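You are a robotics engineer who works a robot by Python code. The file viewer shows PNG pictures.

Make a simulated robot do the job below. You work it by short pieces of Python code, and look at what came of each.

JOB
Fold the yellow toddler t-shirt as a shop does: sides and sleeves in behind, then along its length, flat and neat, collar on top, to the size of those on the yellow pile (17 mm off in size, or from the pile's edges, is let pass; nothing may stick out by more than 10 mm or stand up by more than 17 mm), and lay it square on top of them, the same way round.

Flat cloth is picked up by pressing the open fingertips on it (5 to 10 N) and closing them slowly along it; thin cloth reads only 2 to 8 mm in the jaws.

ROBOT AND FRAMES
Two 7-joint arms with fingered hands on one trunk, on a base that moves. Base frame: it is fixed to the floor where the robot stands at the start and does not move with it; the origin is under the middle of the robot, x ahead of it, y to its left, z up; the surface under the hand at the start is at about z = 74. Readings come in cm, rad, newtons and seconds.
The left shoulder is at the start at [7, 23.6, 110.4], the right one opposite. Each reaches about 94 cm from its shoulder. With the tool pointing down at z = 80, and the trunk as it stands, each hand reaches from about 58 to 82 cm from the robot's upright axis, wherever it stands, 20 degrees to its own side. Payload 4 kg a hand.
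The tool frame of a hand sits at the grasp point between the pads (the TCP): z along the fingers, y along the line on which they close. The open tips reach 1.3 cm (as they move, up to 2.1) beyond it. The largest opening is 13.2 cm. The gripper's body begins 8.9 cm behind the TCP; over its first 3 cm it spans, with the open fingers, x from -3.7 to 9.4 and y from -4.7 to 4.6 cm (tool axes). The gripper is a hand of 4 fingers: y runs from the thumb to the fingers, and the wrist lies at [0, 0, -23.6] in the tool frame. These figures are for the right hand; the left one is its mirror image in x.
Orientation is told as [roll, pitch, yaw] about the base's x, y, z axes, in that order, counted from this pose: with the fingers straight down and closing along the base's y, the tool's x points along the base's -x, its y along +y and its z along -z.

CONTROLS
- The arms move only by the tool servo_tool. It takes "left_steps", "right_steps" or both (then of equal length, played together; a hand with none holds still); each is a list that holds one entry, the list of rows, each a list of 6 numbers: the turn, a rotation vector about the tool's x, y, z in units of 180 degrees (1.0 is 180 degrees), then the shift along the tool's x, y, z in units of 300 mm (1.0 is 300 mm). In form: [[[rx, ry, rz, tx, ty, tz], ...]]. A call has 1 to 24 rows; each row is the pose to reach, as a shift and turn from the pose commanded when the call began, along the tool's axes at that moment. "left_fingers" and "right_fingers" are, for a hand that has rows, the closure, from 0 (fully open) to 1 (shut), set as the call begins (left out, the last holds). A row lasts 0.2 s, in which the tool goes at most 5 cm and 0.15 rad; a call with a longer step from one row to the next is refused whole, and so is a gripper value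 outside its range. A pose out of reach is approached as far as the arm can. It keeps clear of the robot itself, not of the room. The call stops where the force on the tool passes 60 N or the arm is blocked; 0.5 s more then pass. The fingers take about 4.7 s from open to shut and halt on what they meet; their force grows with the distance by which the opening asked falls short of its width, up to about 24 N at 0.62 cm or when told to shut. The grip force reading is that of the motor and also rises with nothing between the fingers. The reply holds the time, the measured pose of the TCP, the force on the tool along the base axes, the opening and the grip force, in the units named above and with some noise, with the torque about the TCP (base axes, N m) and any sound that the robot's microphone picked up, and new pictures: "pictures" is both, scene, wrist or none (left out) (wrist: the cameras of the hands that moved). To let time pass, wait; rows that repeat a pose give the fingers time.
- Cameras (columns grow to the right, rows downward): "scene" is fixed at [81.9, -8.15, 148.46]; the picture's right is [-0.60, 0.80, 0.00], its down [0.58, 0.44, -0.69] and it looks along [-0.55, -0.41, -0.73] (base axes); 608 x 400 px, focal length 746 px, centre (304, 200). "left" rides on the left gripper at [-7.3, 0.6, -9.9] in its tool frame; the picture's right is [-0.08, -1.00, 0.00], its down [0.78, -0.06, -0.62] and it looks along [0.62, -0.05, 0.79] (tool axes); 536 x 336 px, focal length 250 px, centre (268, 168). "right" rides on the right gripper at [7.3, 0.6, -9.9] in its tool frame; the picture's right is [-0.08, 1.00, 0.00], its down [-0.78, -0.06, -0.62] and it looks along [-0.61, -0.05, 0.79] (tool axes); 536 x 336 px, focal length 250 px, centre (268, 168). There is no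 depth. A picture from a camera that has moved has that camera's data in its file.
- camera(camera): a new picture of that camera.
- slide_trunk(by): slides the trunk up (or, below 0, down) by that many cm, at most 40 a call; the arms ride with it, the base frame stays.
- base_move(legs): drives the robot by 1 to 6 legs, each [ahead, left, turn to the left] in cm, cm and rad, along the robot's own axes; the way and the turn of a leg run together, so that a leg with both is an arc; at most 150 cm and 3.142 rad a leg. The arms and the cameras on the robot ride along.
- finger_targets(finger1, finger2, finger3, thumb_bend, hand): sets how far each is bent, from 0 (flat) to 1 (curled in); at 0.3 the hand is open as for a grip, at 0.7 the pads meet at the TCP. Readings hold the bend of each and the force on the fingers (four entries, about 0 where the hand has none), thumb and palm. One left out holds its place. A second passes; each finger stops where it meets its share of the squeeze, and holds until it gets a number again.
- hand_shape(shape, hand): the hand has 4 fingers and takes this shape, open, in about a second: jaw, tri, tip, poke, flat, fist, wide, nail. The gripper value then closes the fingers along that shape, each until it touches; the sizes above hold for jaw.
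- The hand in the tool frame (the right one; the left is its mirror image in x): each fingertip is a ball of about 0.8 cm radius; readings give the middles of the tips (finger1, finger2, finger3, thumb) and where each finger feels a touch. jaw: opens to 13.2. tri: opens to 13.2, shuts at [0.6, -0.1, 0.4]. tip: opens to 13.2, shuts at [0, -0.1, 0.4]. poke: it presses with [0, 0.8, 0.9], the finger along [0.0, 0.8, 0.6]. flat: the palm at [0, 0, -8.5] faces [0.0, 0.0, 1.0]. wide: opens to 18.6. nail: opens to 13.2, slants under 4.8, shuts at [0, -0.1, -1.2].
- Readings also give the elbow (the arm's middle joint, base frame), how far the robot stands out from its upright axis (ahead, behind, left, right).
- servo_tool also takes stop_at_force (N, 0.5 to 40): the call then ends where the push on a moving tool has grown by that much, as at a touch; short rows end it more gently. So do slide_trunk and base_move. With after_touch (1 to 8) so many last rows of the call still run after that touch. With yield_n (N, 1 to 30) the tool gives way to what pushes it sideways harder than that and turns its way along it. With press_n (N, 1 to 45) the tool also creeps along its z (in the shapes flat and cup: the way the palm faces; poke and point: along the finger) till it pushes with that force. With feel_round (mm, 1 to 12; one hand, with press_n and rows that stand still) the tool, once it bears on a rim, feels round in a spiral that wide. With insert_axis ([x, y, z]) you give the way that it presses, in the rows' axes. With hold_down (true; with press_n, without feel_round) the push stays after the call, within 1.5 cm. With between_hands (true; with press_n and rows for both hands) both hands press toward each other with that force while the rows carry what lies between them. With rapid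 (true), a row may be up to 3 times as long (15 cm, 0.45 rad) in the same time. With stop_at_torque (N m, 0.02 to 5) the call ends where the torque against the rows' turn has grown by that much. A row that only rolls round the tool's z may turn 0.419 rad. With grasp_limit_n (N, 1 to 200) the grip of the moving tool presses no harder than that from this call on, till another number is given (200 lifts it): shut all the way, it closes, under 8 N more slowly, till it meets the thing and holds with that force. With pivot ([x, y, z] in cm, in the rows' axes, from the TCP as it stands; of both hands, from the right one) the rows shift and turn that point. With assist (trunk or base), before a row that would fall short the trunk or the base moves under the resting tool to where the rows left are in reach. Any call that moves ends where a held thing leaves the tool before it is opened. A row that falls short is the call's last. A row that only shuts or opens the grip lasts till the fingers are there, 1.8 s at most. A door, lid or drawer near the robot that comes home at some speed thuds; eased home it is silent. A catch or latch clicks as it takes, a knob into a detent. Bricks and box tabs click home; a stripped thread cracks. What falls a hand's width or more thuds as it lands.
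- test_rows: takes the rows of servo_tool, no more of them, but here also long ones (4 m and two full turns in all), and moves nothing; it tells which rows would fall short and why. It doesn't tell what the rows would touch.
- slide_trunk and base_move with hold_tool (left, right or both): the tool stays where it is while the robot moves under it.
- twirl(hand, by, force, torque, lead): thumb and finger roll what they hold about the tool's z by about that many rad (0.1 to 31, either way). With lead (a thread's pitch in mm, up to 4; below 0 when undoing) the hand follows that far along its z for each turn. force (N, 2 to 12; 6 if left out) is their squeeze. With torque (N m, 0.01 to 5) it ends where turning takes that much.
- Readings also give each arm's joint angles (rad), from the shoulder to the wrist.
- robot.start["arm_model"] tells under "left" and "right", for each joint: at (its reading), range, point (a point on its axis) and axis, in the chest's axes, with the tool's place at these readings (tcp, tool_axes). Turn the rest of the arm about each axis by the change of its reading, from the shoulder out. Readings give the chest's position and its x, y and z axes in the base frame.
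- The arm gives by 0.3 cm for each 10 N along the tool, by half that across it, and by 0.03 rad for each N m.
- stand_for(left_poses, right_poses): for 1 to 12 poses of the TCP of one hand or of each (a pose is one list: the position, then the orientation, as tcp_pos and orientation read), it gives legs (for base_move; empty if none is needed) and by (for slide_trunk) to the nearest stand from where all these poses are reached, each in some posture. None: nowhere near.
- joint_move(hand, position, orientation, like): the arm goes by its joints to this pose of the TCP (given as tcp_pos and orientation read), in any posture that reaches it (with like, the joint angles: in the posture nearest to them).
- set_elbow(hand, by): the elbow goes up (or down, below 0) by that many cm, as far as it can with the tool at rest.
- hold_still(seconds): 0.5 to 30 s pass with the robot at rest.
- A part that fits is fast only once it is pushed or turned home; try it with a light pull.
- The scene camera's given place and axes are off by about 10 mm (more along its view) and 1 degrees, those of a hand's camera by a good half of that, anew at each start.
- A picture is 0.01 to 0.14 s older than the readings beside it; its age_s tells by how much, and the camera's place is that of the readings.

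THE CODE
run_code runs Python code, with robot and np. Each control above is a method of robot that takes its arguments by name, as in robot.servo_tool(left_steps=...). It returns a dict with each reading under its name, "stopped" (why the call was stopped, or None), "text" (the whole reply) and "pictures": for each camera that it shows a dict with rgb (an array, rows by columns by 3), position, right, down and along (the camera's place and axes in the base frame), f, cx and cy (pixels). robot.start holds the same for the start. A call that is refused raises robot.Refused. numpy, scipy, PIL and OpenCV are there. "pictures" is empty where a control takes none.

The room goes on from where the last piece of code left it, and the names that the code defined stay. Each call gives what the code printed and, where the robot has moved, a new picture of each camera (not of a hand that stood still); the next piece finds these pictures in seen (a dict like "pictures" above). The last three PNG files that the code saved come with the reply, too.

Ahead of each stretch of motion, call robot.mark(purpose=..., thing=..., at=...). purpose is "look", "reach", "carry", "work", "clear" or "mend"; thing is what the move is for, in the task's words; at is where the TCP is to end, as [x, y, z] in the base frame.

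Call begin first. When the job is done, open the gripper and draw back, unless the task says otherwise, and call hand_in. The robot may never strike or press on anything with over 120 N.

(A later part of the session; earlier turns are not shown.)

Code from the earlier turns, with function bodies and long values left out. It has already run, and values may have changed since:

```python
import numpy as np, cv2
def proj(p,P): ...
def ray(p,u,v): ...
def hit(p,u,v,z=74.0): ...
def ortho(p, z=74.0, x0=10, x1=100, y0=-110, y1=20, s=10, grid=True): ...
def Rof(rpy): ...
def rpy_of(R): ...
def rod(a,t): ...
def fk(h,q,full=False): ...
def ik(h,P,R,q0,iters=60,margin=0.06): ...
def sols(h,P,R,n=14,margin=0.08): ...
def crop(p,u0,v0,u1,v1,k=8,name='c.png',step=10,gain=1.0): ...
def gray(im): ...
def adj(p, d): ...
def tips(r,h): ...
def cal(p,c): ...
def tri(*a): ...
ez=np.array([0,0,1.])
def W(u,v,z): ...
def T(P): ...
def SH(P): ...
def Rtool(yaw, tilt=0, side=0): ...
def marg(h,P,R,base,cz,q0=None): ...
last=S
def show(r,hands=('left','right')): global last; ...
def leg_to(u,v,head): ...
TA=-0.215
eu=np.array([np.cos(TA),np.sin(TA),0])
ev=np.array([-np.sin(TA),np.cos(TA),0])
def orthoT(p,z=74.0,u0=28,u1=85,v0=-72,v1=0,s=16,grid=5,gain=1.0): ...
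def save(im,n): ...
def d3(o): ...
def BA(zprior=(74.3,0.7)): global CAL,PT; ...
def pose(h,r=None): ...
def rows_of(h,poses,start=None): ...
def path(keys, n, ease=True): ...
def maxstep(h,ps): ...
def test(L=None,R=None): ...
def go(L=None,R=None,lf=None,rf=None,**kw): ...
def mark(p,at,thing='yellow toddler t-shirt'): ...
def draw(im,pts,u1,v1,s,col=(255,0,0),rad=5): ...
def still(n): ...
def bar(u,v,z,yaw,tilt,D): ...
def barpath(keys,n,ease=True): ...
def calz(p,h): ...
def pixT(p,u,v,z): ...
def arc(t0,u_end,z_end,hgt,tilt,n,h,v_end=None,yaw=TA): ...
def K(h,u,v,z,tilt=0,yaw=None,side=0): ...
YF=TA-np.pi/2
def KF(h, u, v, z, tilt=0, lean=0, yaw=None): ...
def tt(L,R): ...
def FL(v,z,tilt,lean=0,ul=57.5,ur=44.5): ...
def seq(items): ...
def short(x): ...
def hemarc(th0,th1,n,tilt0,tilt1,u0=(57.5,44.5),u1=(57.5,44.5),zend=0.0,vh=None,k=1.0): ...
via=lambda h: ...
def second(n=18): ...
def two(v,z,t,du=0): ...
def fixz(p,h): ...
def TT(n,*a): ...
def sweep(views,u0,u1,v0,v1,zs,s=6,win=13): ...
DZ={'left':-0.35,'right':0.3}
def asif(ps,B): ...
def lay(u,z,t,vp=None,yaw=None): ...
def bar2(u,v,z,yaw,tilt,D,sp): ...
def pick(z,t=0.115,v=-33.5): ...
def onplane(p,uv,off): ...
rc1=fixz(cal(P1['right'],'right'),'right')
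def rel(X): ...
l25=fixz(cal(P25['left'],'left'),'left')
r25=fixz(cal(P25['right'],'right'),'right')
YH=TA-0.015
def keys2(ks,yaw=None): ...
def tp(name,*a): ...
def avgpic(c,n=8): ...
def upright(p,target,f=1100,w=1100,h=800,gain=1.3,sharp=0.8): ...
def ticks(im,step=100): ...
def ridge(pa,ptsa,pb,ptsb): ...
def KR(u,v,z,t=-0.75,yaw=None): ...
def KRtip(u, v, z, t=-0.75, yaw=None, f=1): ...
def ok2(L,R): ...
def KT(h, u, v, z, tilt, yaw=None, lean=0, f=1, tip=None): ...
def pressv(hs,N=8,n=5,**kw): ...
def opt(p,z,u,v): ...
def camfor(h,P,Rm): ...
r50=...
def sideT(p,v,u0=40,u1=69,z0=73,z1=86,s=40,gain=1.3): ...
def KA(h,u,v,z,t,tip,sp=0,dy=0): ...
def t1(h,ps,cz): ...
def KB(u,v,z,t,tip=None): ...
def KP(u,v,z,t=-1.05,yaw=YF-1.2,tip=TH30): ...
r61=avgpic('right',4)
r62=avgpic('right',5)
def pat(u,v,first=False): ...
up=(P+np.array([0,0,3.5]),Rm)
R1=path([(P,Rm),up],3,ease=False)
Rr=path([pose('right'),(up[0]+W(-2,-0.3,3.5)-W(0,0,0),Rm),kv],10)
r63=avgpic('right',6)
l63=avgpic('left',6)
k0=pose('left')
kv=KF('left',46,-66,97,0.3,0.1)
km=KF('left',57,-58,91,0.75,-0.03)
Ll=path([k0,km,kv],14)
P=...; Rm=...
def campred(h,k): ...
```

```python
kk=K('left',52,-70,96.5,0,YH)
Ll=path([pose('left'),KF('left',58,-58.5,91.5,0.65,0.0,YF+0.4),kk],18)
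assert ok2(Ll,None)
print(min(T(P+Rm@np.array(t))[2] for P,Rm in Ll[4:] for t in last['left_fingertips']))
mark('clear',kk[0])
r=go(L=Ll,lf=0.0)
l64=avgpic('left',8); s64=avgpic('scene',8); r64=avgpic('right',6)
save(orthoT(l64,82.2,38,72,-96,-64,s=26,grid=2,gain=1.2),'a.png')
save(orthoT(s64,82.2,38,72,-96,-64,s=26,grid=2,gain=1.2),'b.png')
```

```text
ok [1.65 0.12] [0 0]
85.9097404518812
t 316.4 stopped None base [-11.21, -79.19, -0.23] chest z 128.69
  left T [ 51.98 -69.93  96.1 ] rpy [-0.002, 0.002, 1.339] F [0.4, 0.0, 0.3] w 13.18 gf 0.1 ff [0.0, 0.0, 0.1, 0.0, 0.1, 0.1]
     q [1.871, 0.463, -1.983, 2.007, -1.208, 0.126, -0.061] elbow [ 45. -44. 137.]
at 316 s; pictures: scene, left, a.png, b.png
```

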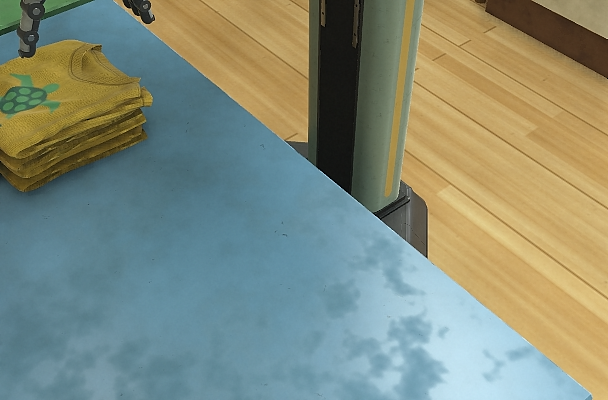

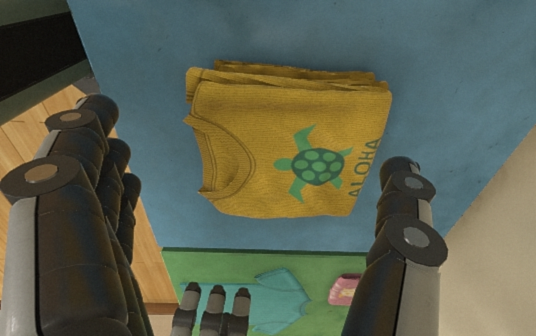

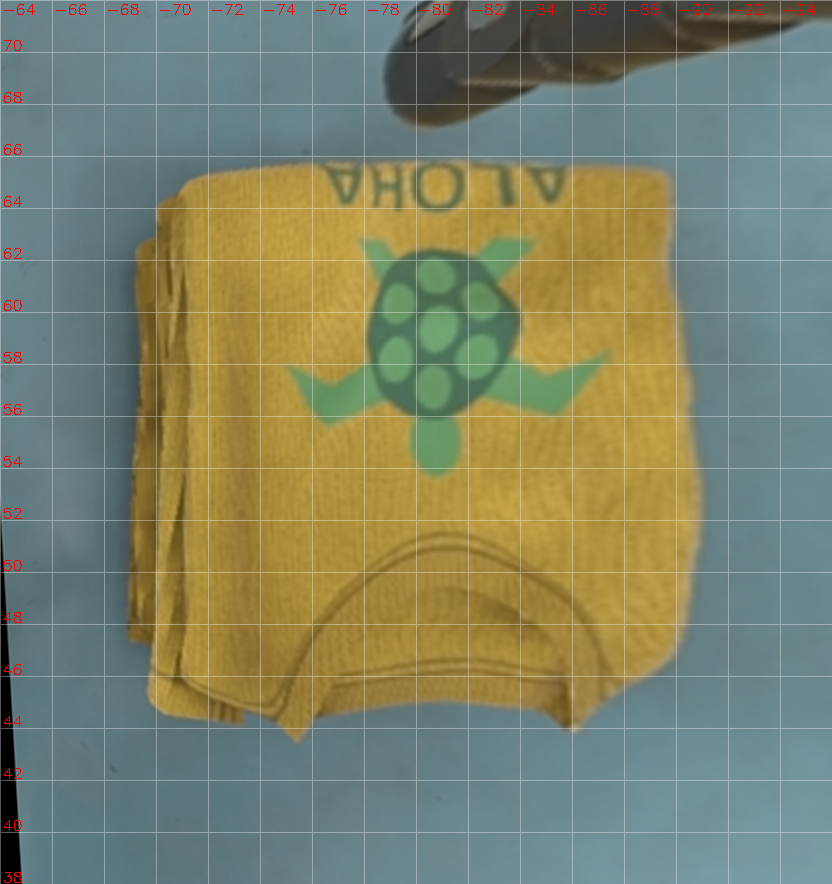

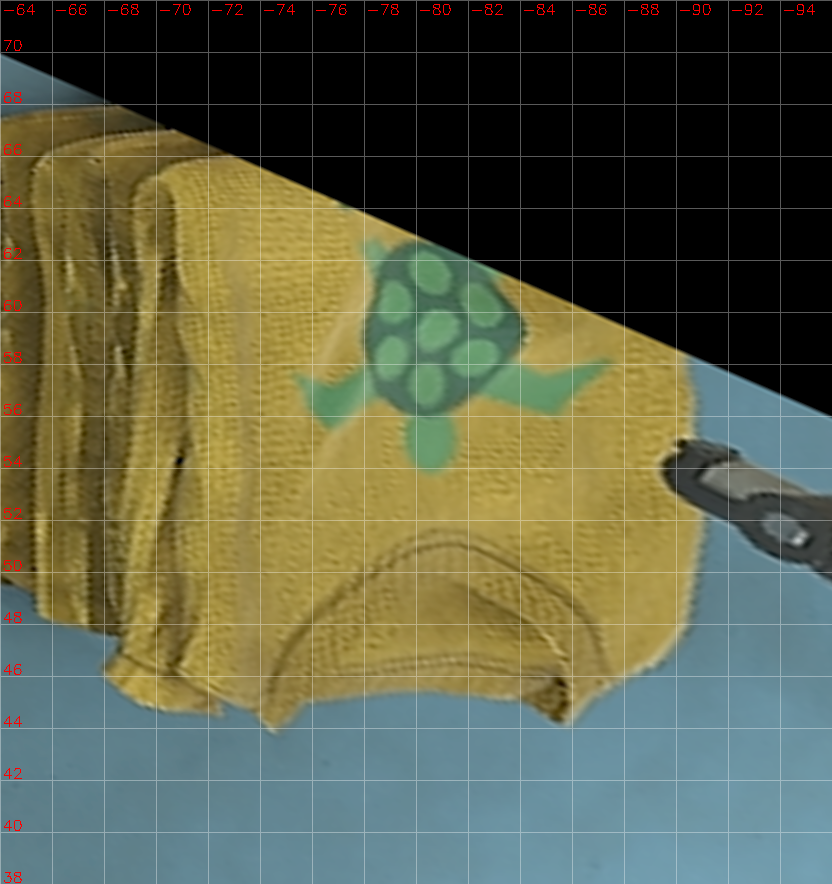

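```python
print(T(l64['position']),T(l63['position']),T(s64['position']),T(r63['position']))
a=orthoT(l64,80.9,41,53,-78,-66,s=60,grid=1,gain=1.2); b=orthoT(l64,82.4,41,53,-78,-66,s=60,grid=1,gain=1.2)
save(np.hstack([a,b]),'a.png')
a=orthoT(s64,80.9,41,53,-78,-66,s=60,grid=1,gain=1.2); b=orthoT(s64,82.4,41,53,-78,-66,s=60,grid=1,gain=1.2)
save(np.hstack([a,b]),'b.png')
a=orthoT(l64,81.0,53,68,-76,-66,s=60,grid=1,gain=1.2); b=orthoT(l64,82.4,53,68,-76,-66,s=60,grid=1,gain=1.2)
save(np.hstack([a,b]),'c.png')
```

```text
[ 51.769 -62.268 106.645] [ 70.341 -48.418  88.583] [ 81.727   8.831 147.899] [ 41.282 -92.905 103.531]
at 316 s; pictures: a.png, b.png, c.png
```

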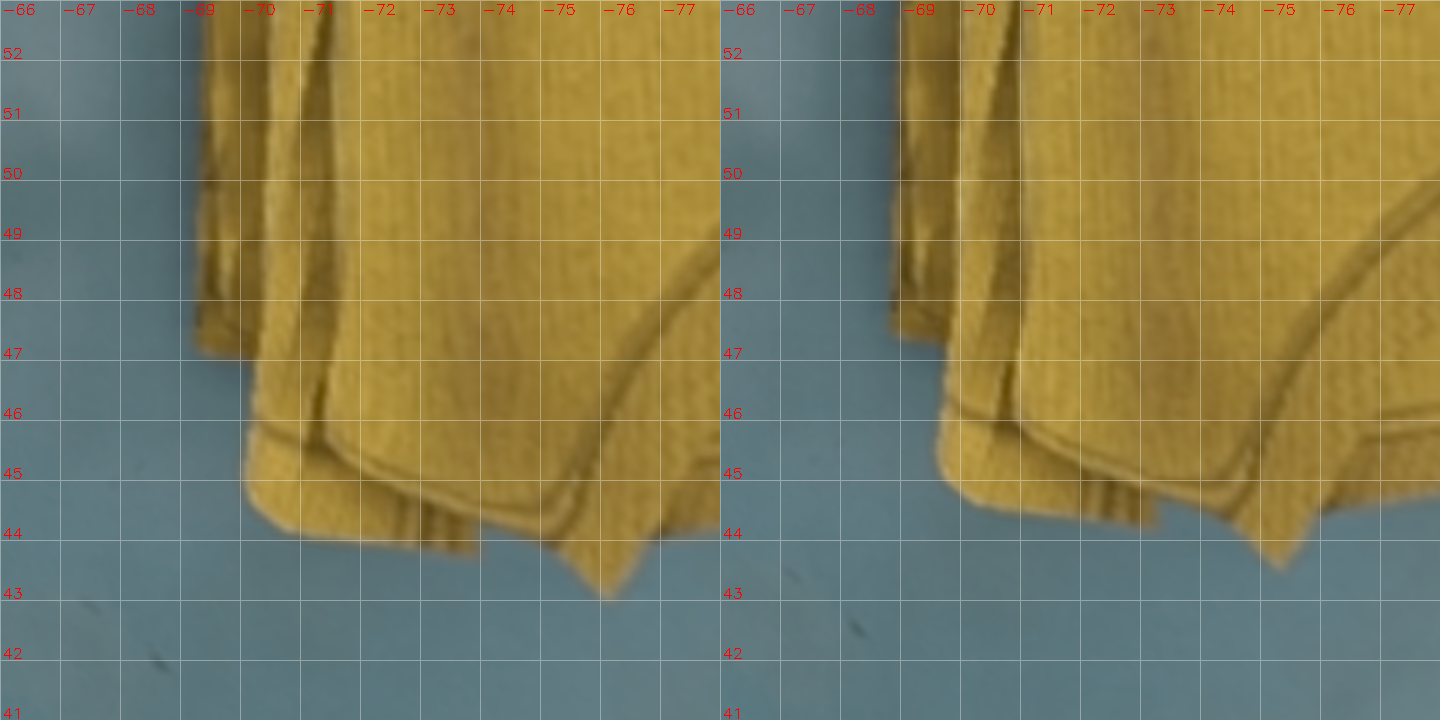

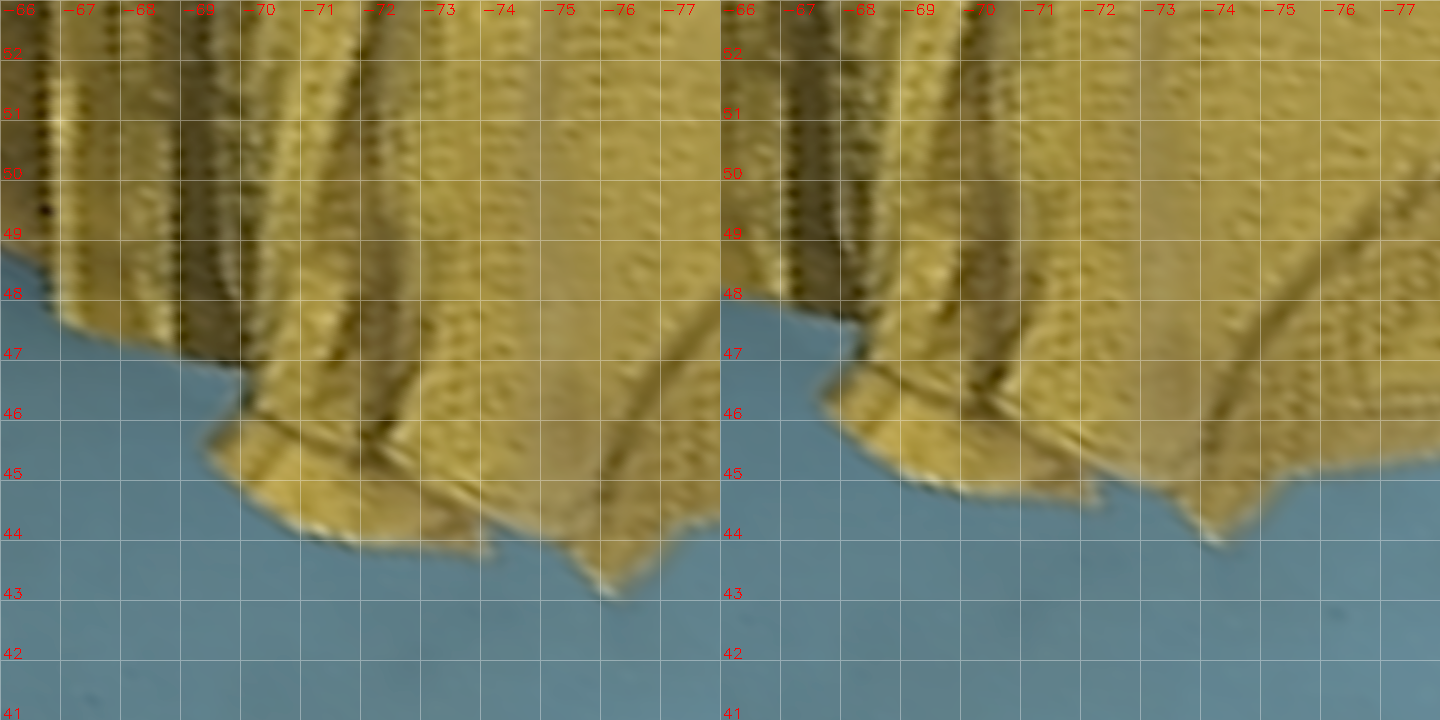

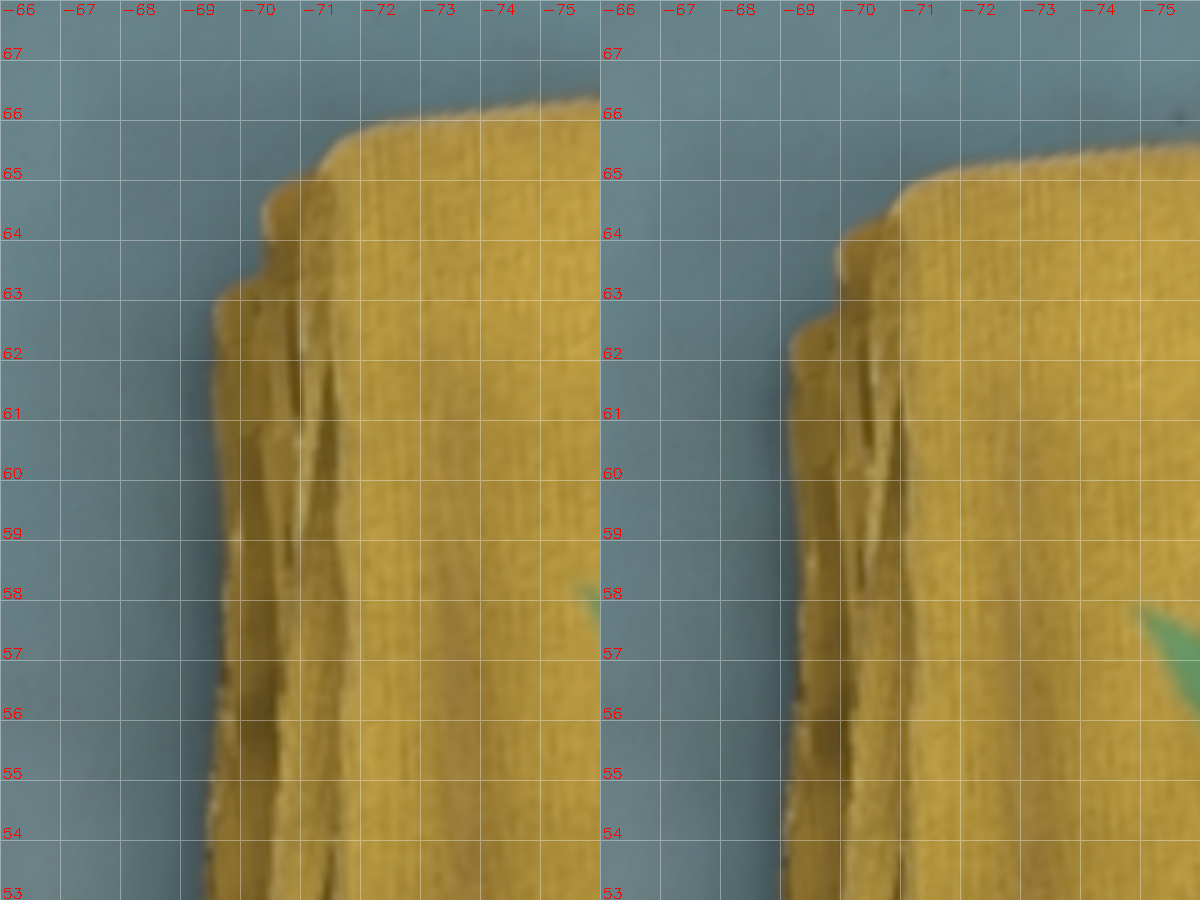

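```python
names=[k for k,v in globals().items() if isinstance(v,dict) and 'rgb' in v and 'position' in v]
import re
out=[]
for k in names:
    p=globals()[k]
    m=re.match(r'^([lrs])(\d+)([a-z]?)$',k)
    if m and int(m.group(2))>=36:
        uv,z=proj(p,np.array([W(44.5,-71,81)]))
        h,w=p['rgb'].shape[:2]
        vis=(z[0]>0) and 0<uv[0,0]<w and 0<uv[0,1]<h
        out.append((int(m.group(2)),k,T(p['position']).round(0).tolist(),bool(vis)))
for o in sorted(out): print(o)
```

```text
(36, 'l36', [57.0, -82.0, 97.0], True)
(36, 'r36', [36.0, -86.0, 87.0], False)
(37, 'l37', [55.0, -89.0, 94.0], True)
(37, 'r37', [30.0, -87.0, 92.0], False)
(38, 'l38', [55.0, -92.0, 94.0], True)
(38, 'r38', [30.0, -87.0, 92.0], False)
(39, 'l39', [55.0, -93.0, 92.0], True)
(39, 'r39', [30.0, -87.0, 92.0], False)
(39, 's39', [82.0, 9.0, 148.0], True)
(40, 'l40', [60.0, -73.0, 103.0], True)
(40, 'r40', [47.0, -94.0, 102.0], False)
(40, 's40', [82.0, 9.0, 148.0], True)
(41, 'l41', [55.0, -73.0, 94.0], True)
(41, 'r41', [48.0, -94.0, 91.0], False)
(41, 's41', [82.0, 9.0, 148.0], True)
(42, 'r42', [49.0, -91.0, 92.0], False)
(42, 's42', [82.0, 9.0, 148.0], True)
(43, 'l43', [63.0, -73.0, 93.0], True)
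(43, 'r43', [48.0, -93.0, 90.0], False)
(43, 's43', [82.0, 9.0, 148.0], True)
(44, 'l44', [70.0, -73.0, 93.0], True)
(44, 'r44', [55.0, -93.0, 90.0], False)
(44, 's44', [82.0, 9.0, 148.0], True)
(45, 'l45', [71.0, -73.0, 93.0], True)
(45, 'r45', [56.0, -92.0, 90.0], False)
(45, 's45', [82.0, 9.0, 148.0], True)
(46, 'l46', [71.0, -62.0, 100.0], True)
(46, 'r46', [39.0, -95.0, 100.0], False)
(46, 's46', [82.0, 9.0, 148.0], True)
(47, 'l47', [55.0, -69.0, 92.0], True)
(47, 's47', [82.0, 9.0, 148.0], True)
(48, 'l48', [56.0, -72.0, 98.0], True)
(48, 'r48', [41.0, -93.0, 95.0], False)
(48, 's48', [82.0, 9.0, 148.0], True)
(49, 'l49', [71.0, -62.0, 101.0], True)
(49, 'r49', [55.0, -92.0, 91.0], False)
(50, 'l50', [70.0, -48.0, 88.0], True)
(50, 'r50', [39.0, -112.0, 89.0], True)
(50, 's50', [82.0, 9.0, 148.0], True)
(51, 'l51', [70.0, -48.0, 88.0], True)
(51, 'r51', [66.0, -91.0, 90.0], True)
(52, 'l52', [70.0, -48.0, 88.0], True)
(52, 'r52', [66.0, -91.0, 91.0], True)
(53, 'l53', [70.0, -48.0, 88.0], True)
(53, 'r53', [67.0, -91.0, 91.0], True)
(53, 's53', [82.0, 9.0, 148.0], True)
(54, 'l54', [70.0, -48.0, 88.0], True)
(54, 'r54', [65.0, -91.0, 91.0], True)
(54, 's54', [82.0, 9.0, 148.0], True)
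(55, 'l55', [58.0, -74.0, 100.0], True)
(55, 'r55', [43.0, -92.0, 97.0], False)
(55, 's55', [82.0, 9.0, 148.0], True)
(56, 'l56', [57.0, -74.0, 94.0], True)
(56, 'r56', [43.0, -92.0, 91.0], False)
(56, 's56', [82.0, 9.0, 148.0], True)
(57, 'r57', [57.0, -82.0, 92.0], False)
(57, 's57', [82.0, 9.0, 148.0], True)
(58, 'l58', [70.0, -48.0, 89.0], True)
(58, 'r58', [31.0, -76.0, 89.0], False)
(58, 's58', [82.0, 9.0, 148.0], True)
(59, 'l59', [70.0, -48.0, 89.0], True)
(59, 'r59', [36.0, -76.0, 89.0], False)
(60, 'l60', [70.0, -48.0, 89.0], True)
(60, 'r60', [31.0, -78.0, 91.0], False)
(60, 's60', [82.0, 9.0, 148.0], True)
(61, 'l61', [70.0, -48.0, 89.0], True)
(61, 'r61', [31.0, -78.0, 91.0], False)
(61, 's61', [82.0, 9.0, 148.0], True)
(62, 'l62', [70.0, -48.0, 89.0], True)
(62, 'r62', [44.0, -93.0, 96.0], False)
(63, 'l63', [70.0, -48.0, 89.0], True)
(63, 'r63', [41.0, -93.0, 104.0], False)
(63, 's63', [82.0, 9.0, 148.0], True)
(64, 'l64', [52.0, -62.0, 107.0], True)
(64, 'r64', [41.0, -93.0, 103.0], False)
(64, 's64', [82.0, 9.0, 148.0], True)
at 316 s; pictures: none, as the robot has not moved
```

```python
def lab(im,t):
    im=np.ascontiguousarray(im); cv2.putText(im,t,(40,im.shape[0]-10),0,0.8,(0,0,255),2); return im
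ims=[lab(orthoT(globals()[k],81.0,41,53,-80,-66,s=28,grid=2,gain=1.2),k) for k in ['l40','l41','l46','l47','l48','l49','l55','l64']]
save(np.vstack([np.hstack(ims[:4]),np.hstack(ims[4:])]),'a.png')
ims=[lab(orthoT(globals()[k],81.0,41,53,-80,-66,s=28,grid=2,gain=1.2),k) for k in ['s40','s42','s46','s47','s48','s50','s55','s64']]
save(np.vstack([np.hstack(ims[:4]),np.hstack(ims[4:])]),'b.png')
ims=[lab(upright(globals()[k],W(45,-78,81),f=800,w=1000,h=420)['rgb'],k) for k in ['r58','r60']]
save(np.vstack(ims),'c.png')
```

```text
at 316 s; pictures: a.png, b.png, c.png
```

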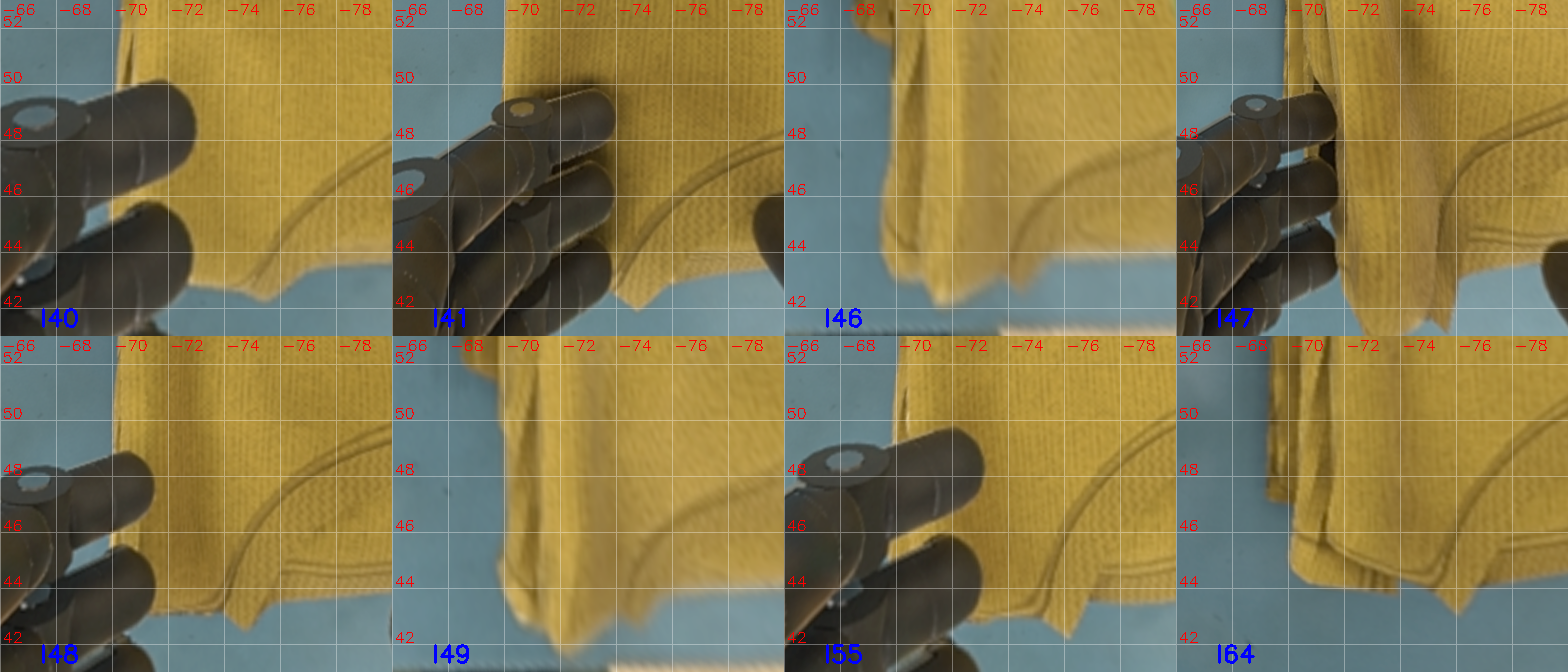

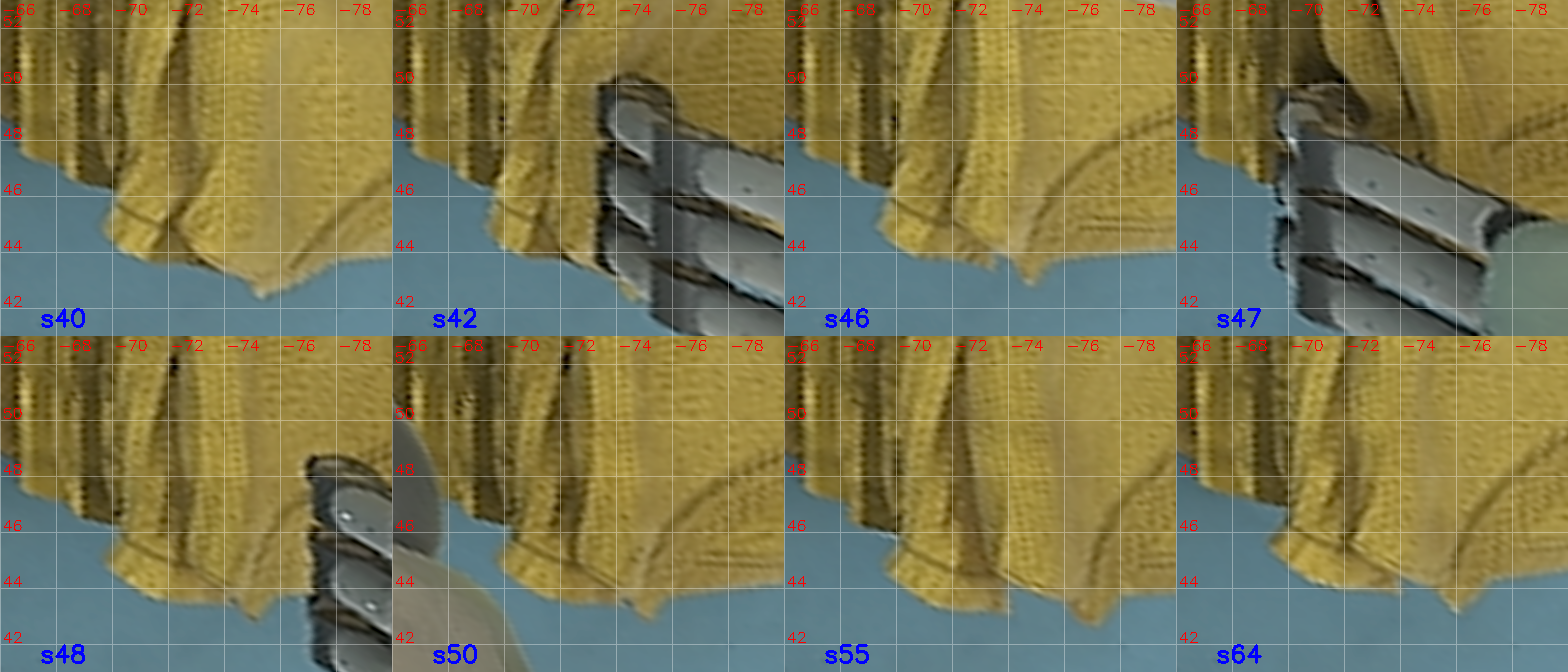

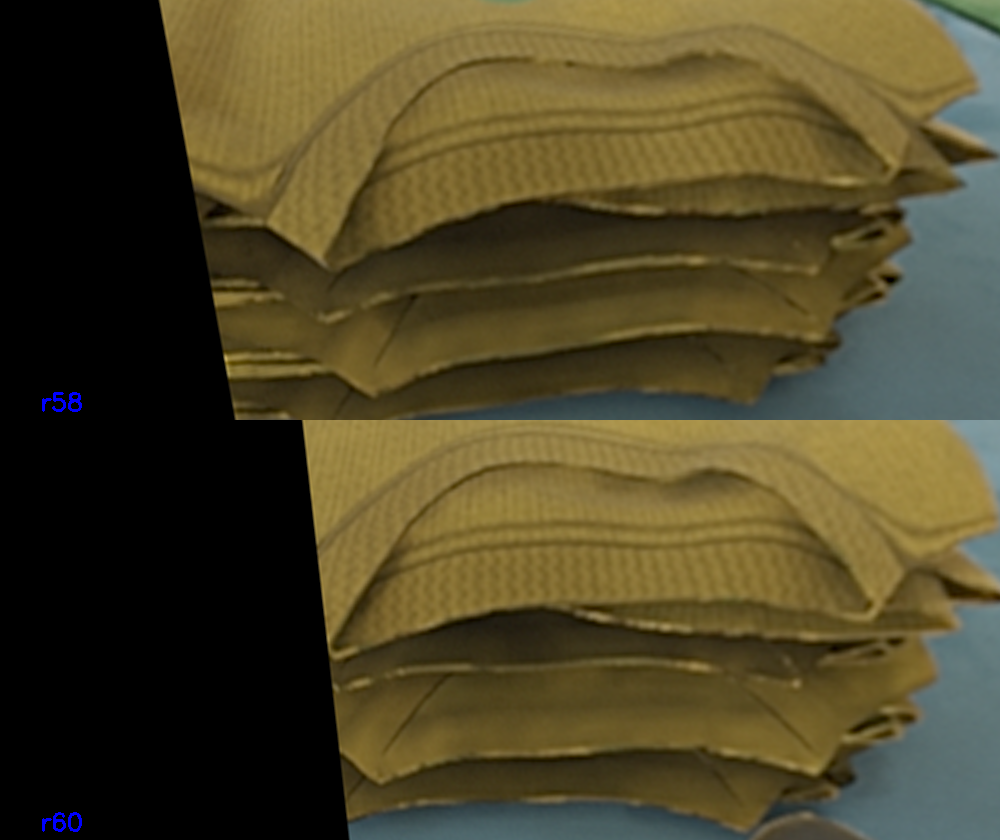

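```python
a=orthoT(r64,81.0,43,68,-93,-84,s=40,grid=1,gain=1.25); b=orthoT(r64,82.3,43,68,-93,-84,s=40,grid=1,gain=1.25)
c=orthoT(r62,81.0,43,68,-93,-84,s=40,grid=1,gain=1.25); d=orthoT(r62,82.3,43,68,-93,-84,s=40,grid=1,gain=1.25)
save(np.hstack([a,b,c,d]),'a.png')
# common points to tie the two hand cameras together
a=orthoT(r64,82.6,44,67,-91,-69,s=32,grid=2,gain=1.25); b=orthoT(l64,82.6,44,67,-91,-69,s=32,grid=2,gain=1.25)
save(np.hstack([a,b]),'b.png')
```

```text
at 316 s; pictures: a.png, b.png
```

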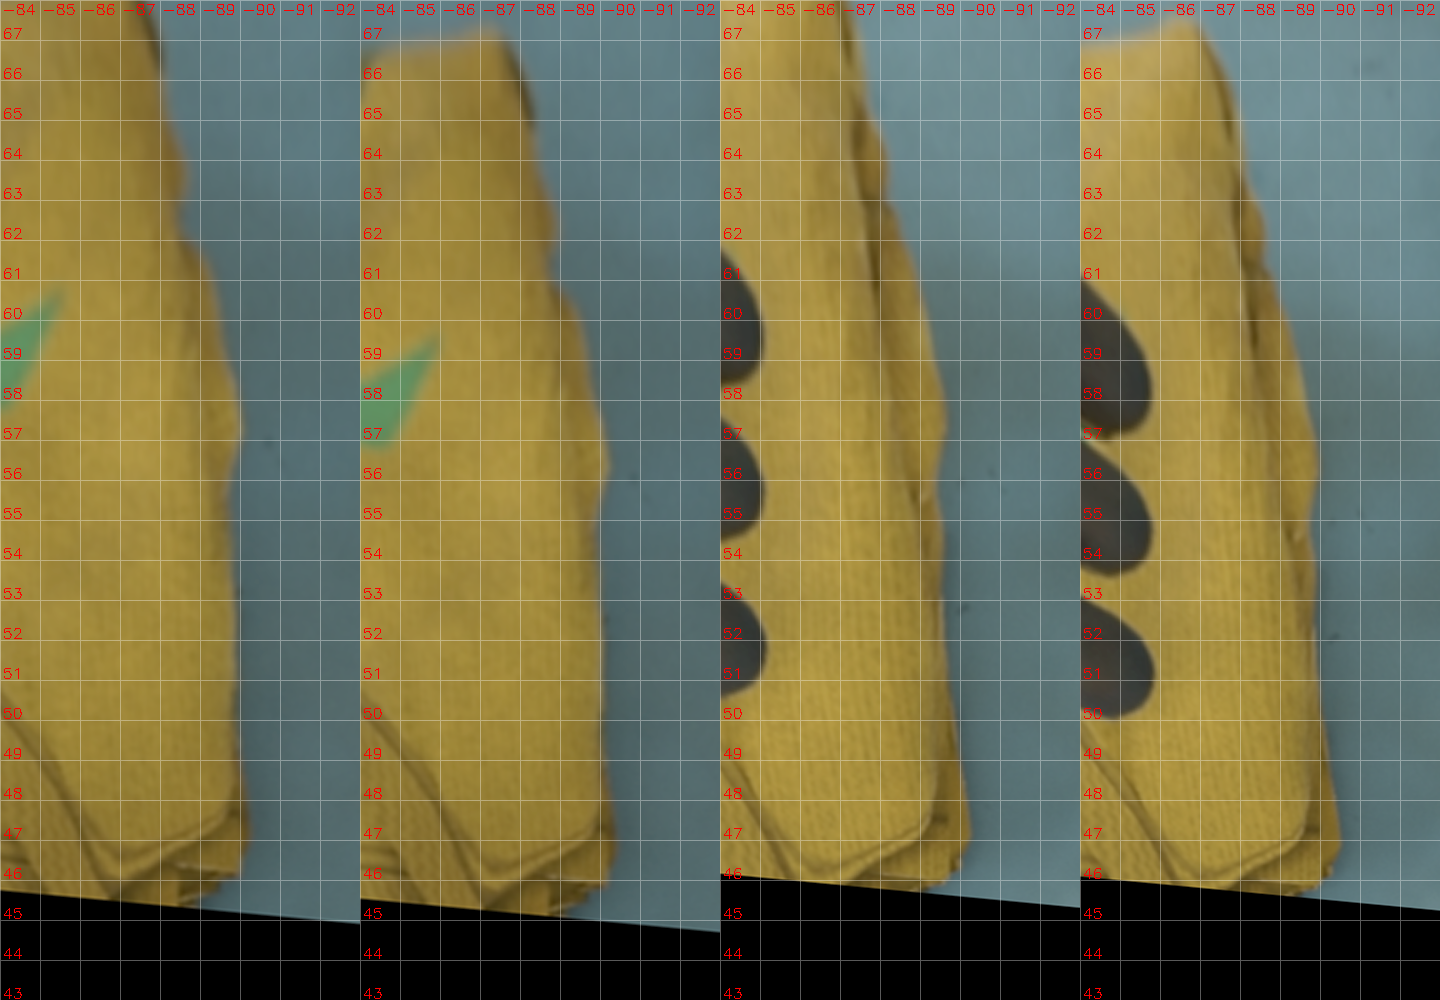

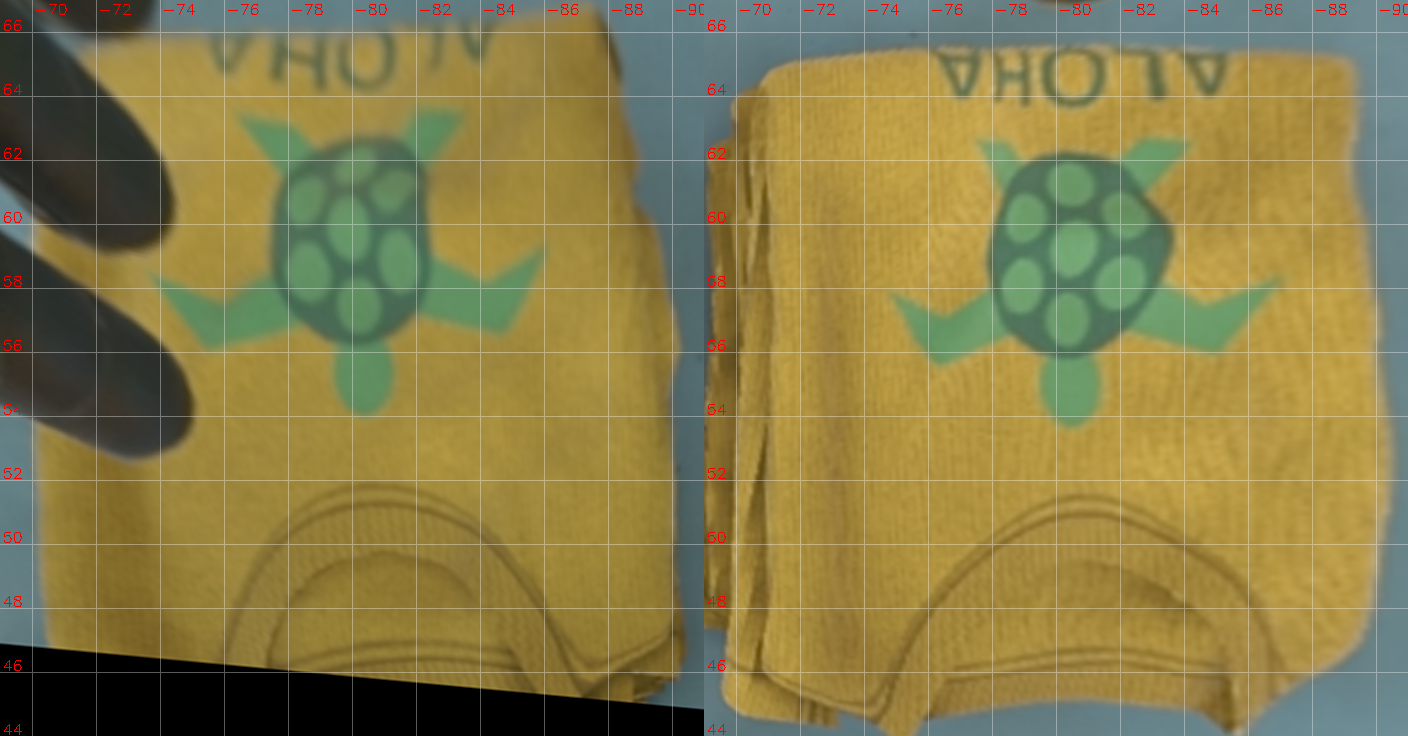

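```python
for k in ['r50','r58','r60','r61','r62','r64','l64','l63','r46','r48','r55']: print(k,T(globals()[k]['position']).round(2))
names=[k for k,v in globals().items() if isinstance(v,dict) and 'rgb' in v and 'position' in v]
out=[]
for k in names:
    p=globals()[k]
    m=re.match(r'^([lrs])(\d+)([a-z]?)$',k)
    if (not m) or int(m.group(2))<36:
        try:
            uv,z=proj(p,np.array([W(55,-89,80),W(55,-71,80)]))
        except Exception as e: continue
        h,w=p['rgb'].shape[:2]
        vis=[bool((z[i]>0) and 0<uv[i,0]<w and 0<uv[i,1]<h) for i in range(2)]
        if vis[0] and not k.startswith('s'): out.append((k,T(p['position']).round(0).tolist(),vis))
for o in out: print(o)
def frontT(p,u,v0=-93,v1=-67,z0=73,z1=86,s=50,gain=1.4):
    vs=v1-(np.arange(int((v1-v0)*s))+0.5)/s; zs=z1-(np.arange(int((z1-z0)*s))+0.5)/s
    V,Z=np.meshgrid(vs,zs); P=u*eu+V[...,None]*ev+Z[...,None]*ez
    uv,zz=proj(p,P); uv[zz<=0]=-10
    src=p['rgb'].astype('f4'); src=src+0.8*(src-cv2.GaussianBlur(src,(0,0),1.3))
    im=cv2.remap(src,(uv[...,0]-0.5).astype('f4'),(uv[...,1]-0.5).astype('f4'),cv2.INTER_CUBIC)
    im=np.ascontiguousarray(np.clip(255*(np.clip(im,0,255)/255.)**(1/gain),0,255).astype('u1')); ov=im.copy()
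    for z in range(z0,z1+1):
        rr=int((z1-z)*s); cv2.line(ov,(0,rr),(im.shape[1],rr),(255,255,255),1)
        for I in (im,ov): cv2.putText(I,str(z),(2,rr-2),0,0.45,(255,0,0),1)
    for v in range(v0,v1+1):
        c=int((v1-v)*s); cv2.line(ov,(c,0),(c,im.shape[0]),(255,255,255),1)
        for I in (im,ov): cv2.putText(I,str(v),(c+2,14),0,0.45,(255,0,0),1)
    return cv2.addWeighted(im,0.65,ov,0.35,0)
save(frontT(r61,45.8),'a.png')
save(sideT(r50,-89.3),'b.png')
```

```text
r50 [  38.96 -111.77   88.75]
r58 [ 31.39 -76.23  89.13]
r60 [ 31.41 -78.4   90.67]
r61 [ 31.41 -78.4   90.67]
r62 [ 44.48 -93.14  95.86]
r64 [ 41.3  -93.01 103.48]
l64 [ 51.77 -62.27 106.64]
l63 [ 70.34 -48.42  88.58]
r46 [ 39.06 -95.27  99.76]
r48 [ 41.32 -93.46  95.27]
r55 [ 43.35 -92.42  97.26]
('p', [41.0, -93.0, 103.0], [True, True])
('q', [54.0, -111.0, 88.0], [True, False])
('rc1', [32.0, -84.0, 114.0], [True, True])
('lc6', [74.0, -6.0, 122.0], [True, True])
('l24', [43.0, -36.0, 114.0], [True, True])
('l25', [44.0, -66.0, 114.0], [True, True])
('r25', [43.0, -94.0, 113.0], [True, True])
('l27', [63.0, -65.0, 95.0], [True, True])
('r27', [62.0, -94.0, 94.0], [True, True])
('l28', [66.0, -65.0, 94.0], [True, True])
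('r28', [65.0, -94.0, 93.0], [True, True])
('l30', [56.0, -62.0, 106.0], [True, True])
('r30', [56.0, -97.0, 105.0], [True, True])
('r29', [66.0, -94.0, 94.0], [True, True])
('l29', [67.0, -65.0, 94.0], [True, True])
('l31', [57.0, -84.0, 103.0], [True, False])
('r31', [35.0, -105.0, 93.0], [True, True])
('ur31', [35.0, -105.0, 93.0], [True, True])
('ul31', [57.0, -84.0, 103.0], [True, False])
('ur30', [56.0, -97.0, 105.0], [True, False])
('r32', [29.0, -90.0, 92.0], [True, False])
('ur32', [29.0, -90.0, 92.0], [True, True])
('r33', [29.0, -90.0, 92.0], [True, False])
('ur33', [29.0, -90.0, 92.0], [True, False])
('ul33', [56.0, -87.0, 96.0], [True, False])
('ua', [29.0, -90.0, 92.0], [True, True])
('r34', [35.0, -87.0, 90.0], [True, False])
('ur34', [35.0, -87.0, 90.0], [True, False])
('ul34', [57.0, -81.0, 94.0], [True, False])
('r35', [36.0, -86.0, 87.0], [True, False])
('ur35', [36.0, -86.0, 87.0], [True, False])
('ul35', [57.0, -82.0, 94.0], [True, False])
('ur36', [36.0, -86.0, 87.0], [True, False])
('ul36', [57.0, -82.0, 97.0], [True, False])
('ur37', [30.0, -87.0, 92.0], [True, True])
('ur38', [30.0, -87.0, 92.0], [True, True])
('ul38', [55.0, -92.0, 94.0], [True, True])
('ul39', [55.0, -93.0, 92.0], [True, True])
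('ur39', [30.0, -87.0, 92.0], [True, True])
('ur41', [48.0, -94.0, 91.0], [True, True])
('ur42', [49.0, -91.0, 92.0], [True, False])
('ur43', [48.0, -93.0, 90.0], [True, False])
('ul43', [63.0, -73.0, 93.0], [True, True])
('ul44', [70.0, -73.0, 93.0], [True, True])
('ur46', [39.0, -95.0, 100.0], [True, True])
('ul46', [71.0, -62.0, 100.0], [True, True])
('ur49', [55.0, -92.0, 91.0], [True, False])
('ul49', [71.0, -62.0, 101.0], [True, True])
('ur50', [39.0, -112.0, 89.0], [True, True])
('ul50', [70.0, -48.0, 88.0], [True, True])
('ul51', [70.0, -48.0, 88.0], [True, True])
('ul52', [70.0, -48.0, 88.0], [True, True])
('ur53', [67.0, -91.0, 91.0], [True, True])
('ul53', [70.0, -48.0, 88.0], [True, True])
('ur56', [43.0, -92.0, 91.0], [True, True])
('ur58', [31.0, -76.0, 89.0], [True, True])
('ur59', [36.0, -76.0, 89.0], [True, True])
('ur60', [31.0, -78.0, 91.0], [True, True])
at 316 s; pictures: a.png, b.png
```

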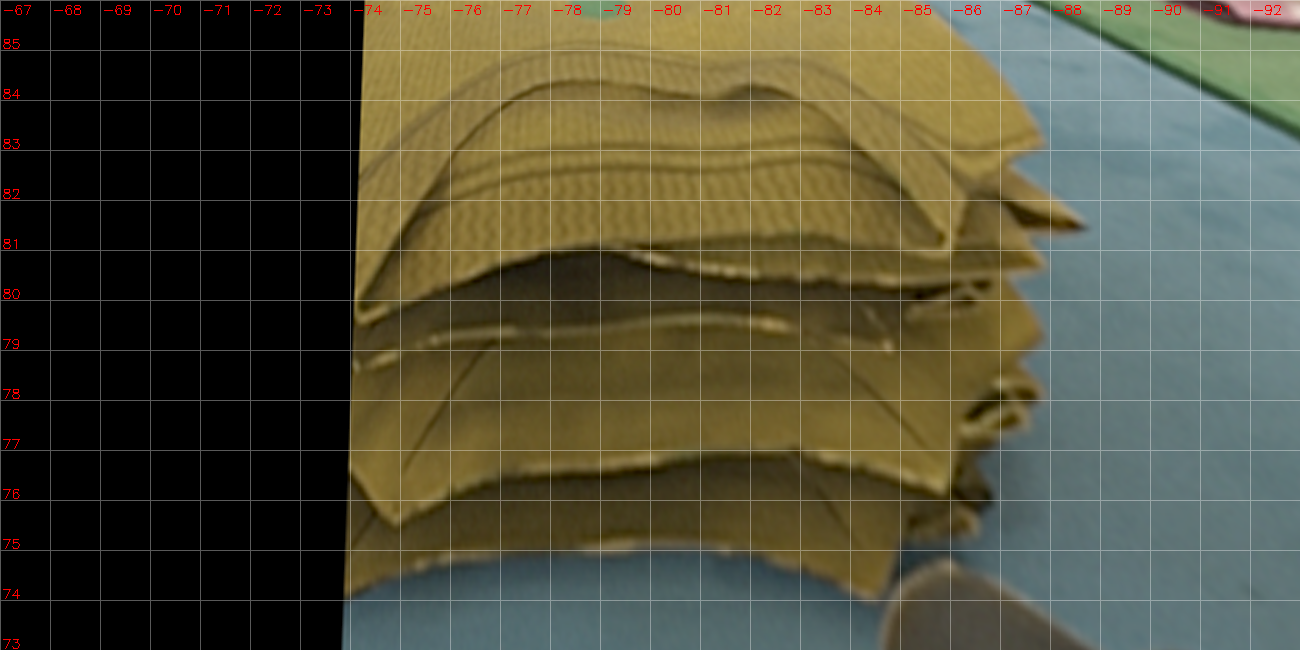

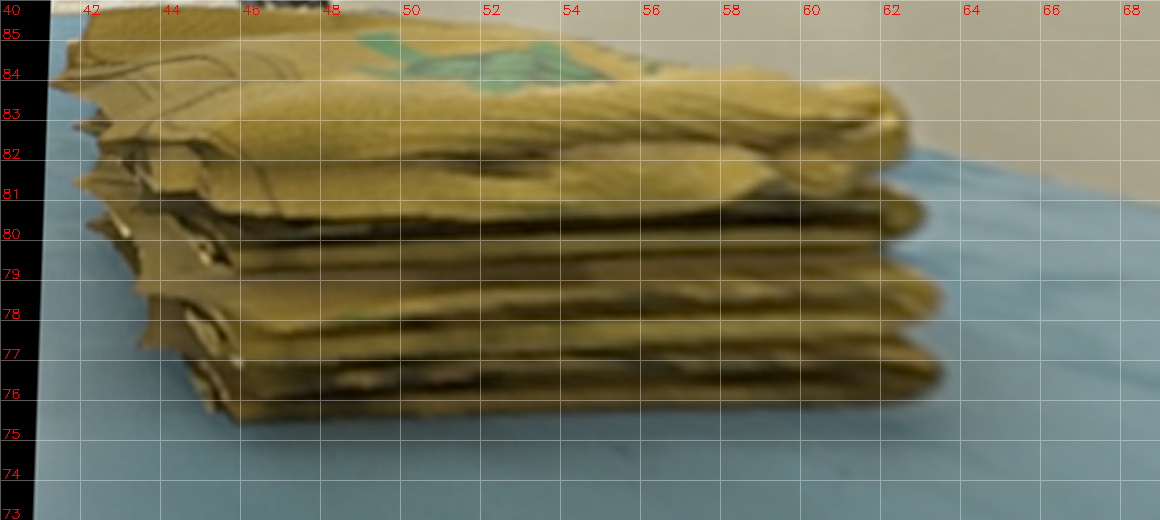

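```python
ims=[lab(orthoT(globals()[k],79.8,40,70,-94,-66,s=24,grid=2,gain=1.25),k) for k in ['rc1','r25']]
save(np.hstack(ims),'a.png')
ims=[lab(orthoT(globals()[k],79.8,40,70,-94,-66,s=24,grid=2,gain=1.25),k) for k in ['l25','l24']]
save(np.hstack(ims),'b.png')
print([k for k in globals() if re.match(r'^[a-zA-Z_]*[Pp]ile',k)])
print(T(rc1['position']),T(r25['position']),T(l25['position']))
```

```text
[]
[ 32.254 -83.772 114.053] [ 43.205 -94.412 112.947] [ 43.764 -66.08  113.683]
at 316 s; pictures: a.png, b.png
```

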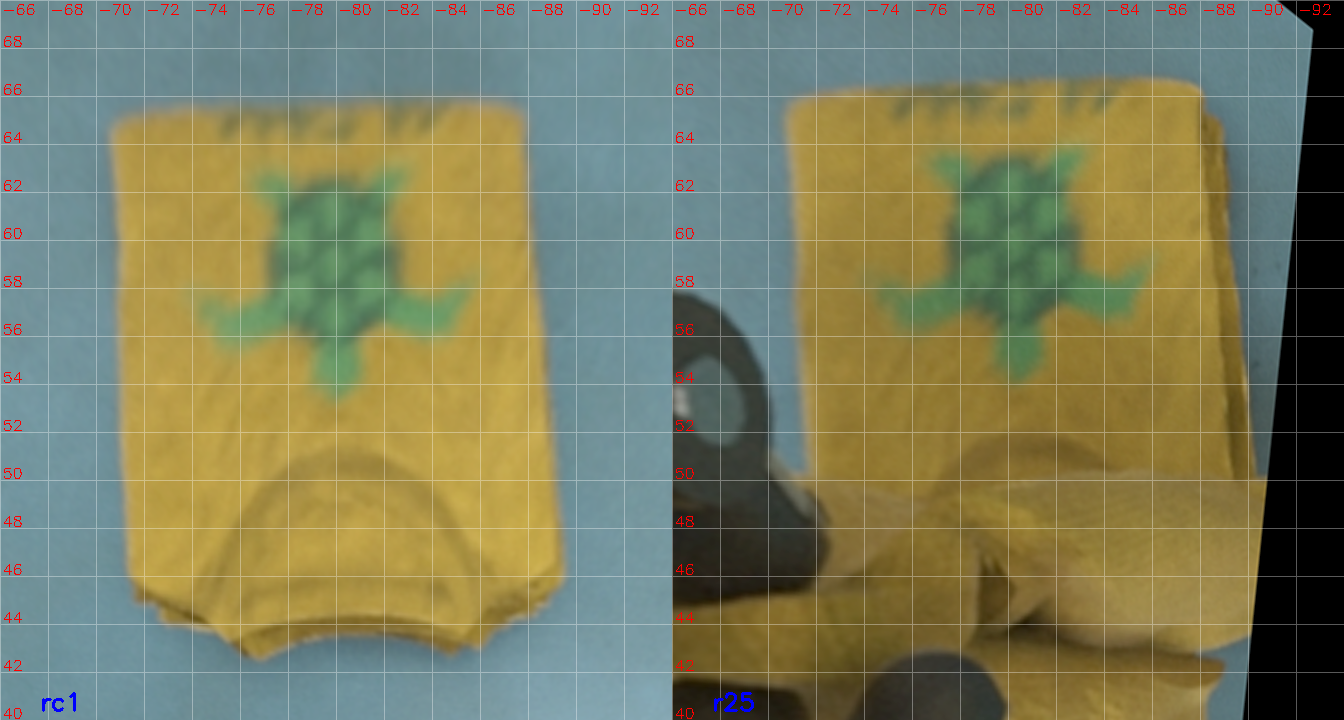

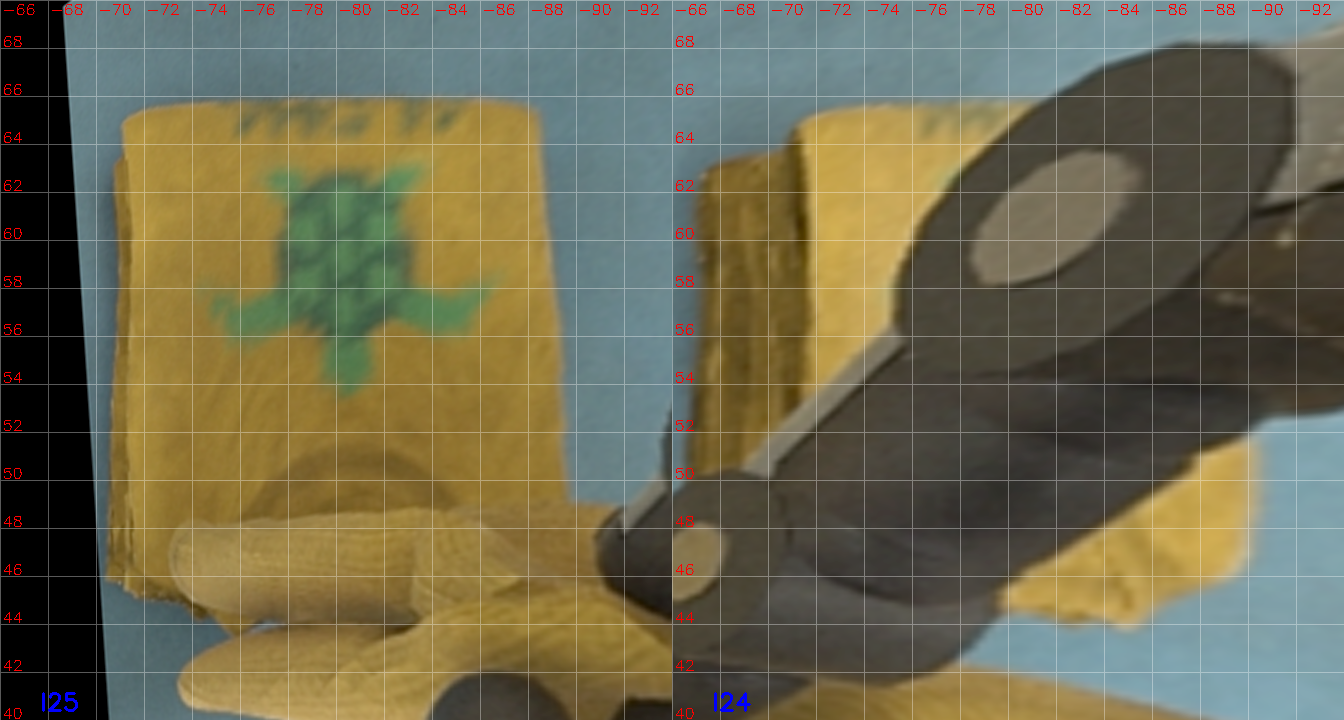

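```python
ims=[lab(orthoT(globals()[k],82.5,40,68,-94,-66,s=25,grid=2,gain=1.25),k) for k in ['l55','l40']]
save(np.hstack(ims),'a.png')
ims=[lab(orthoT(globals()[k],z,40,68,-94,-66,s=25,grid=2,gain=1.25),k) for k,z in [('r46',82.5),('r48',82.5)]]
save(np.hstack(ims),'b.png')
print(DZ)
```

```text
{'left': -0.35, 'right': 0.3}
at 316 s; pictures: a.png, b.png
```

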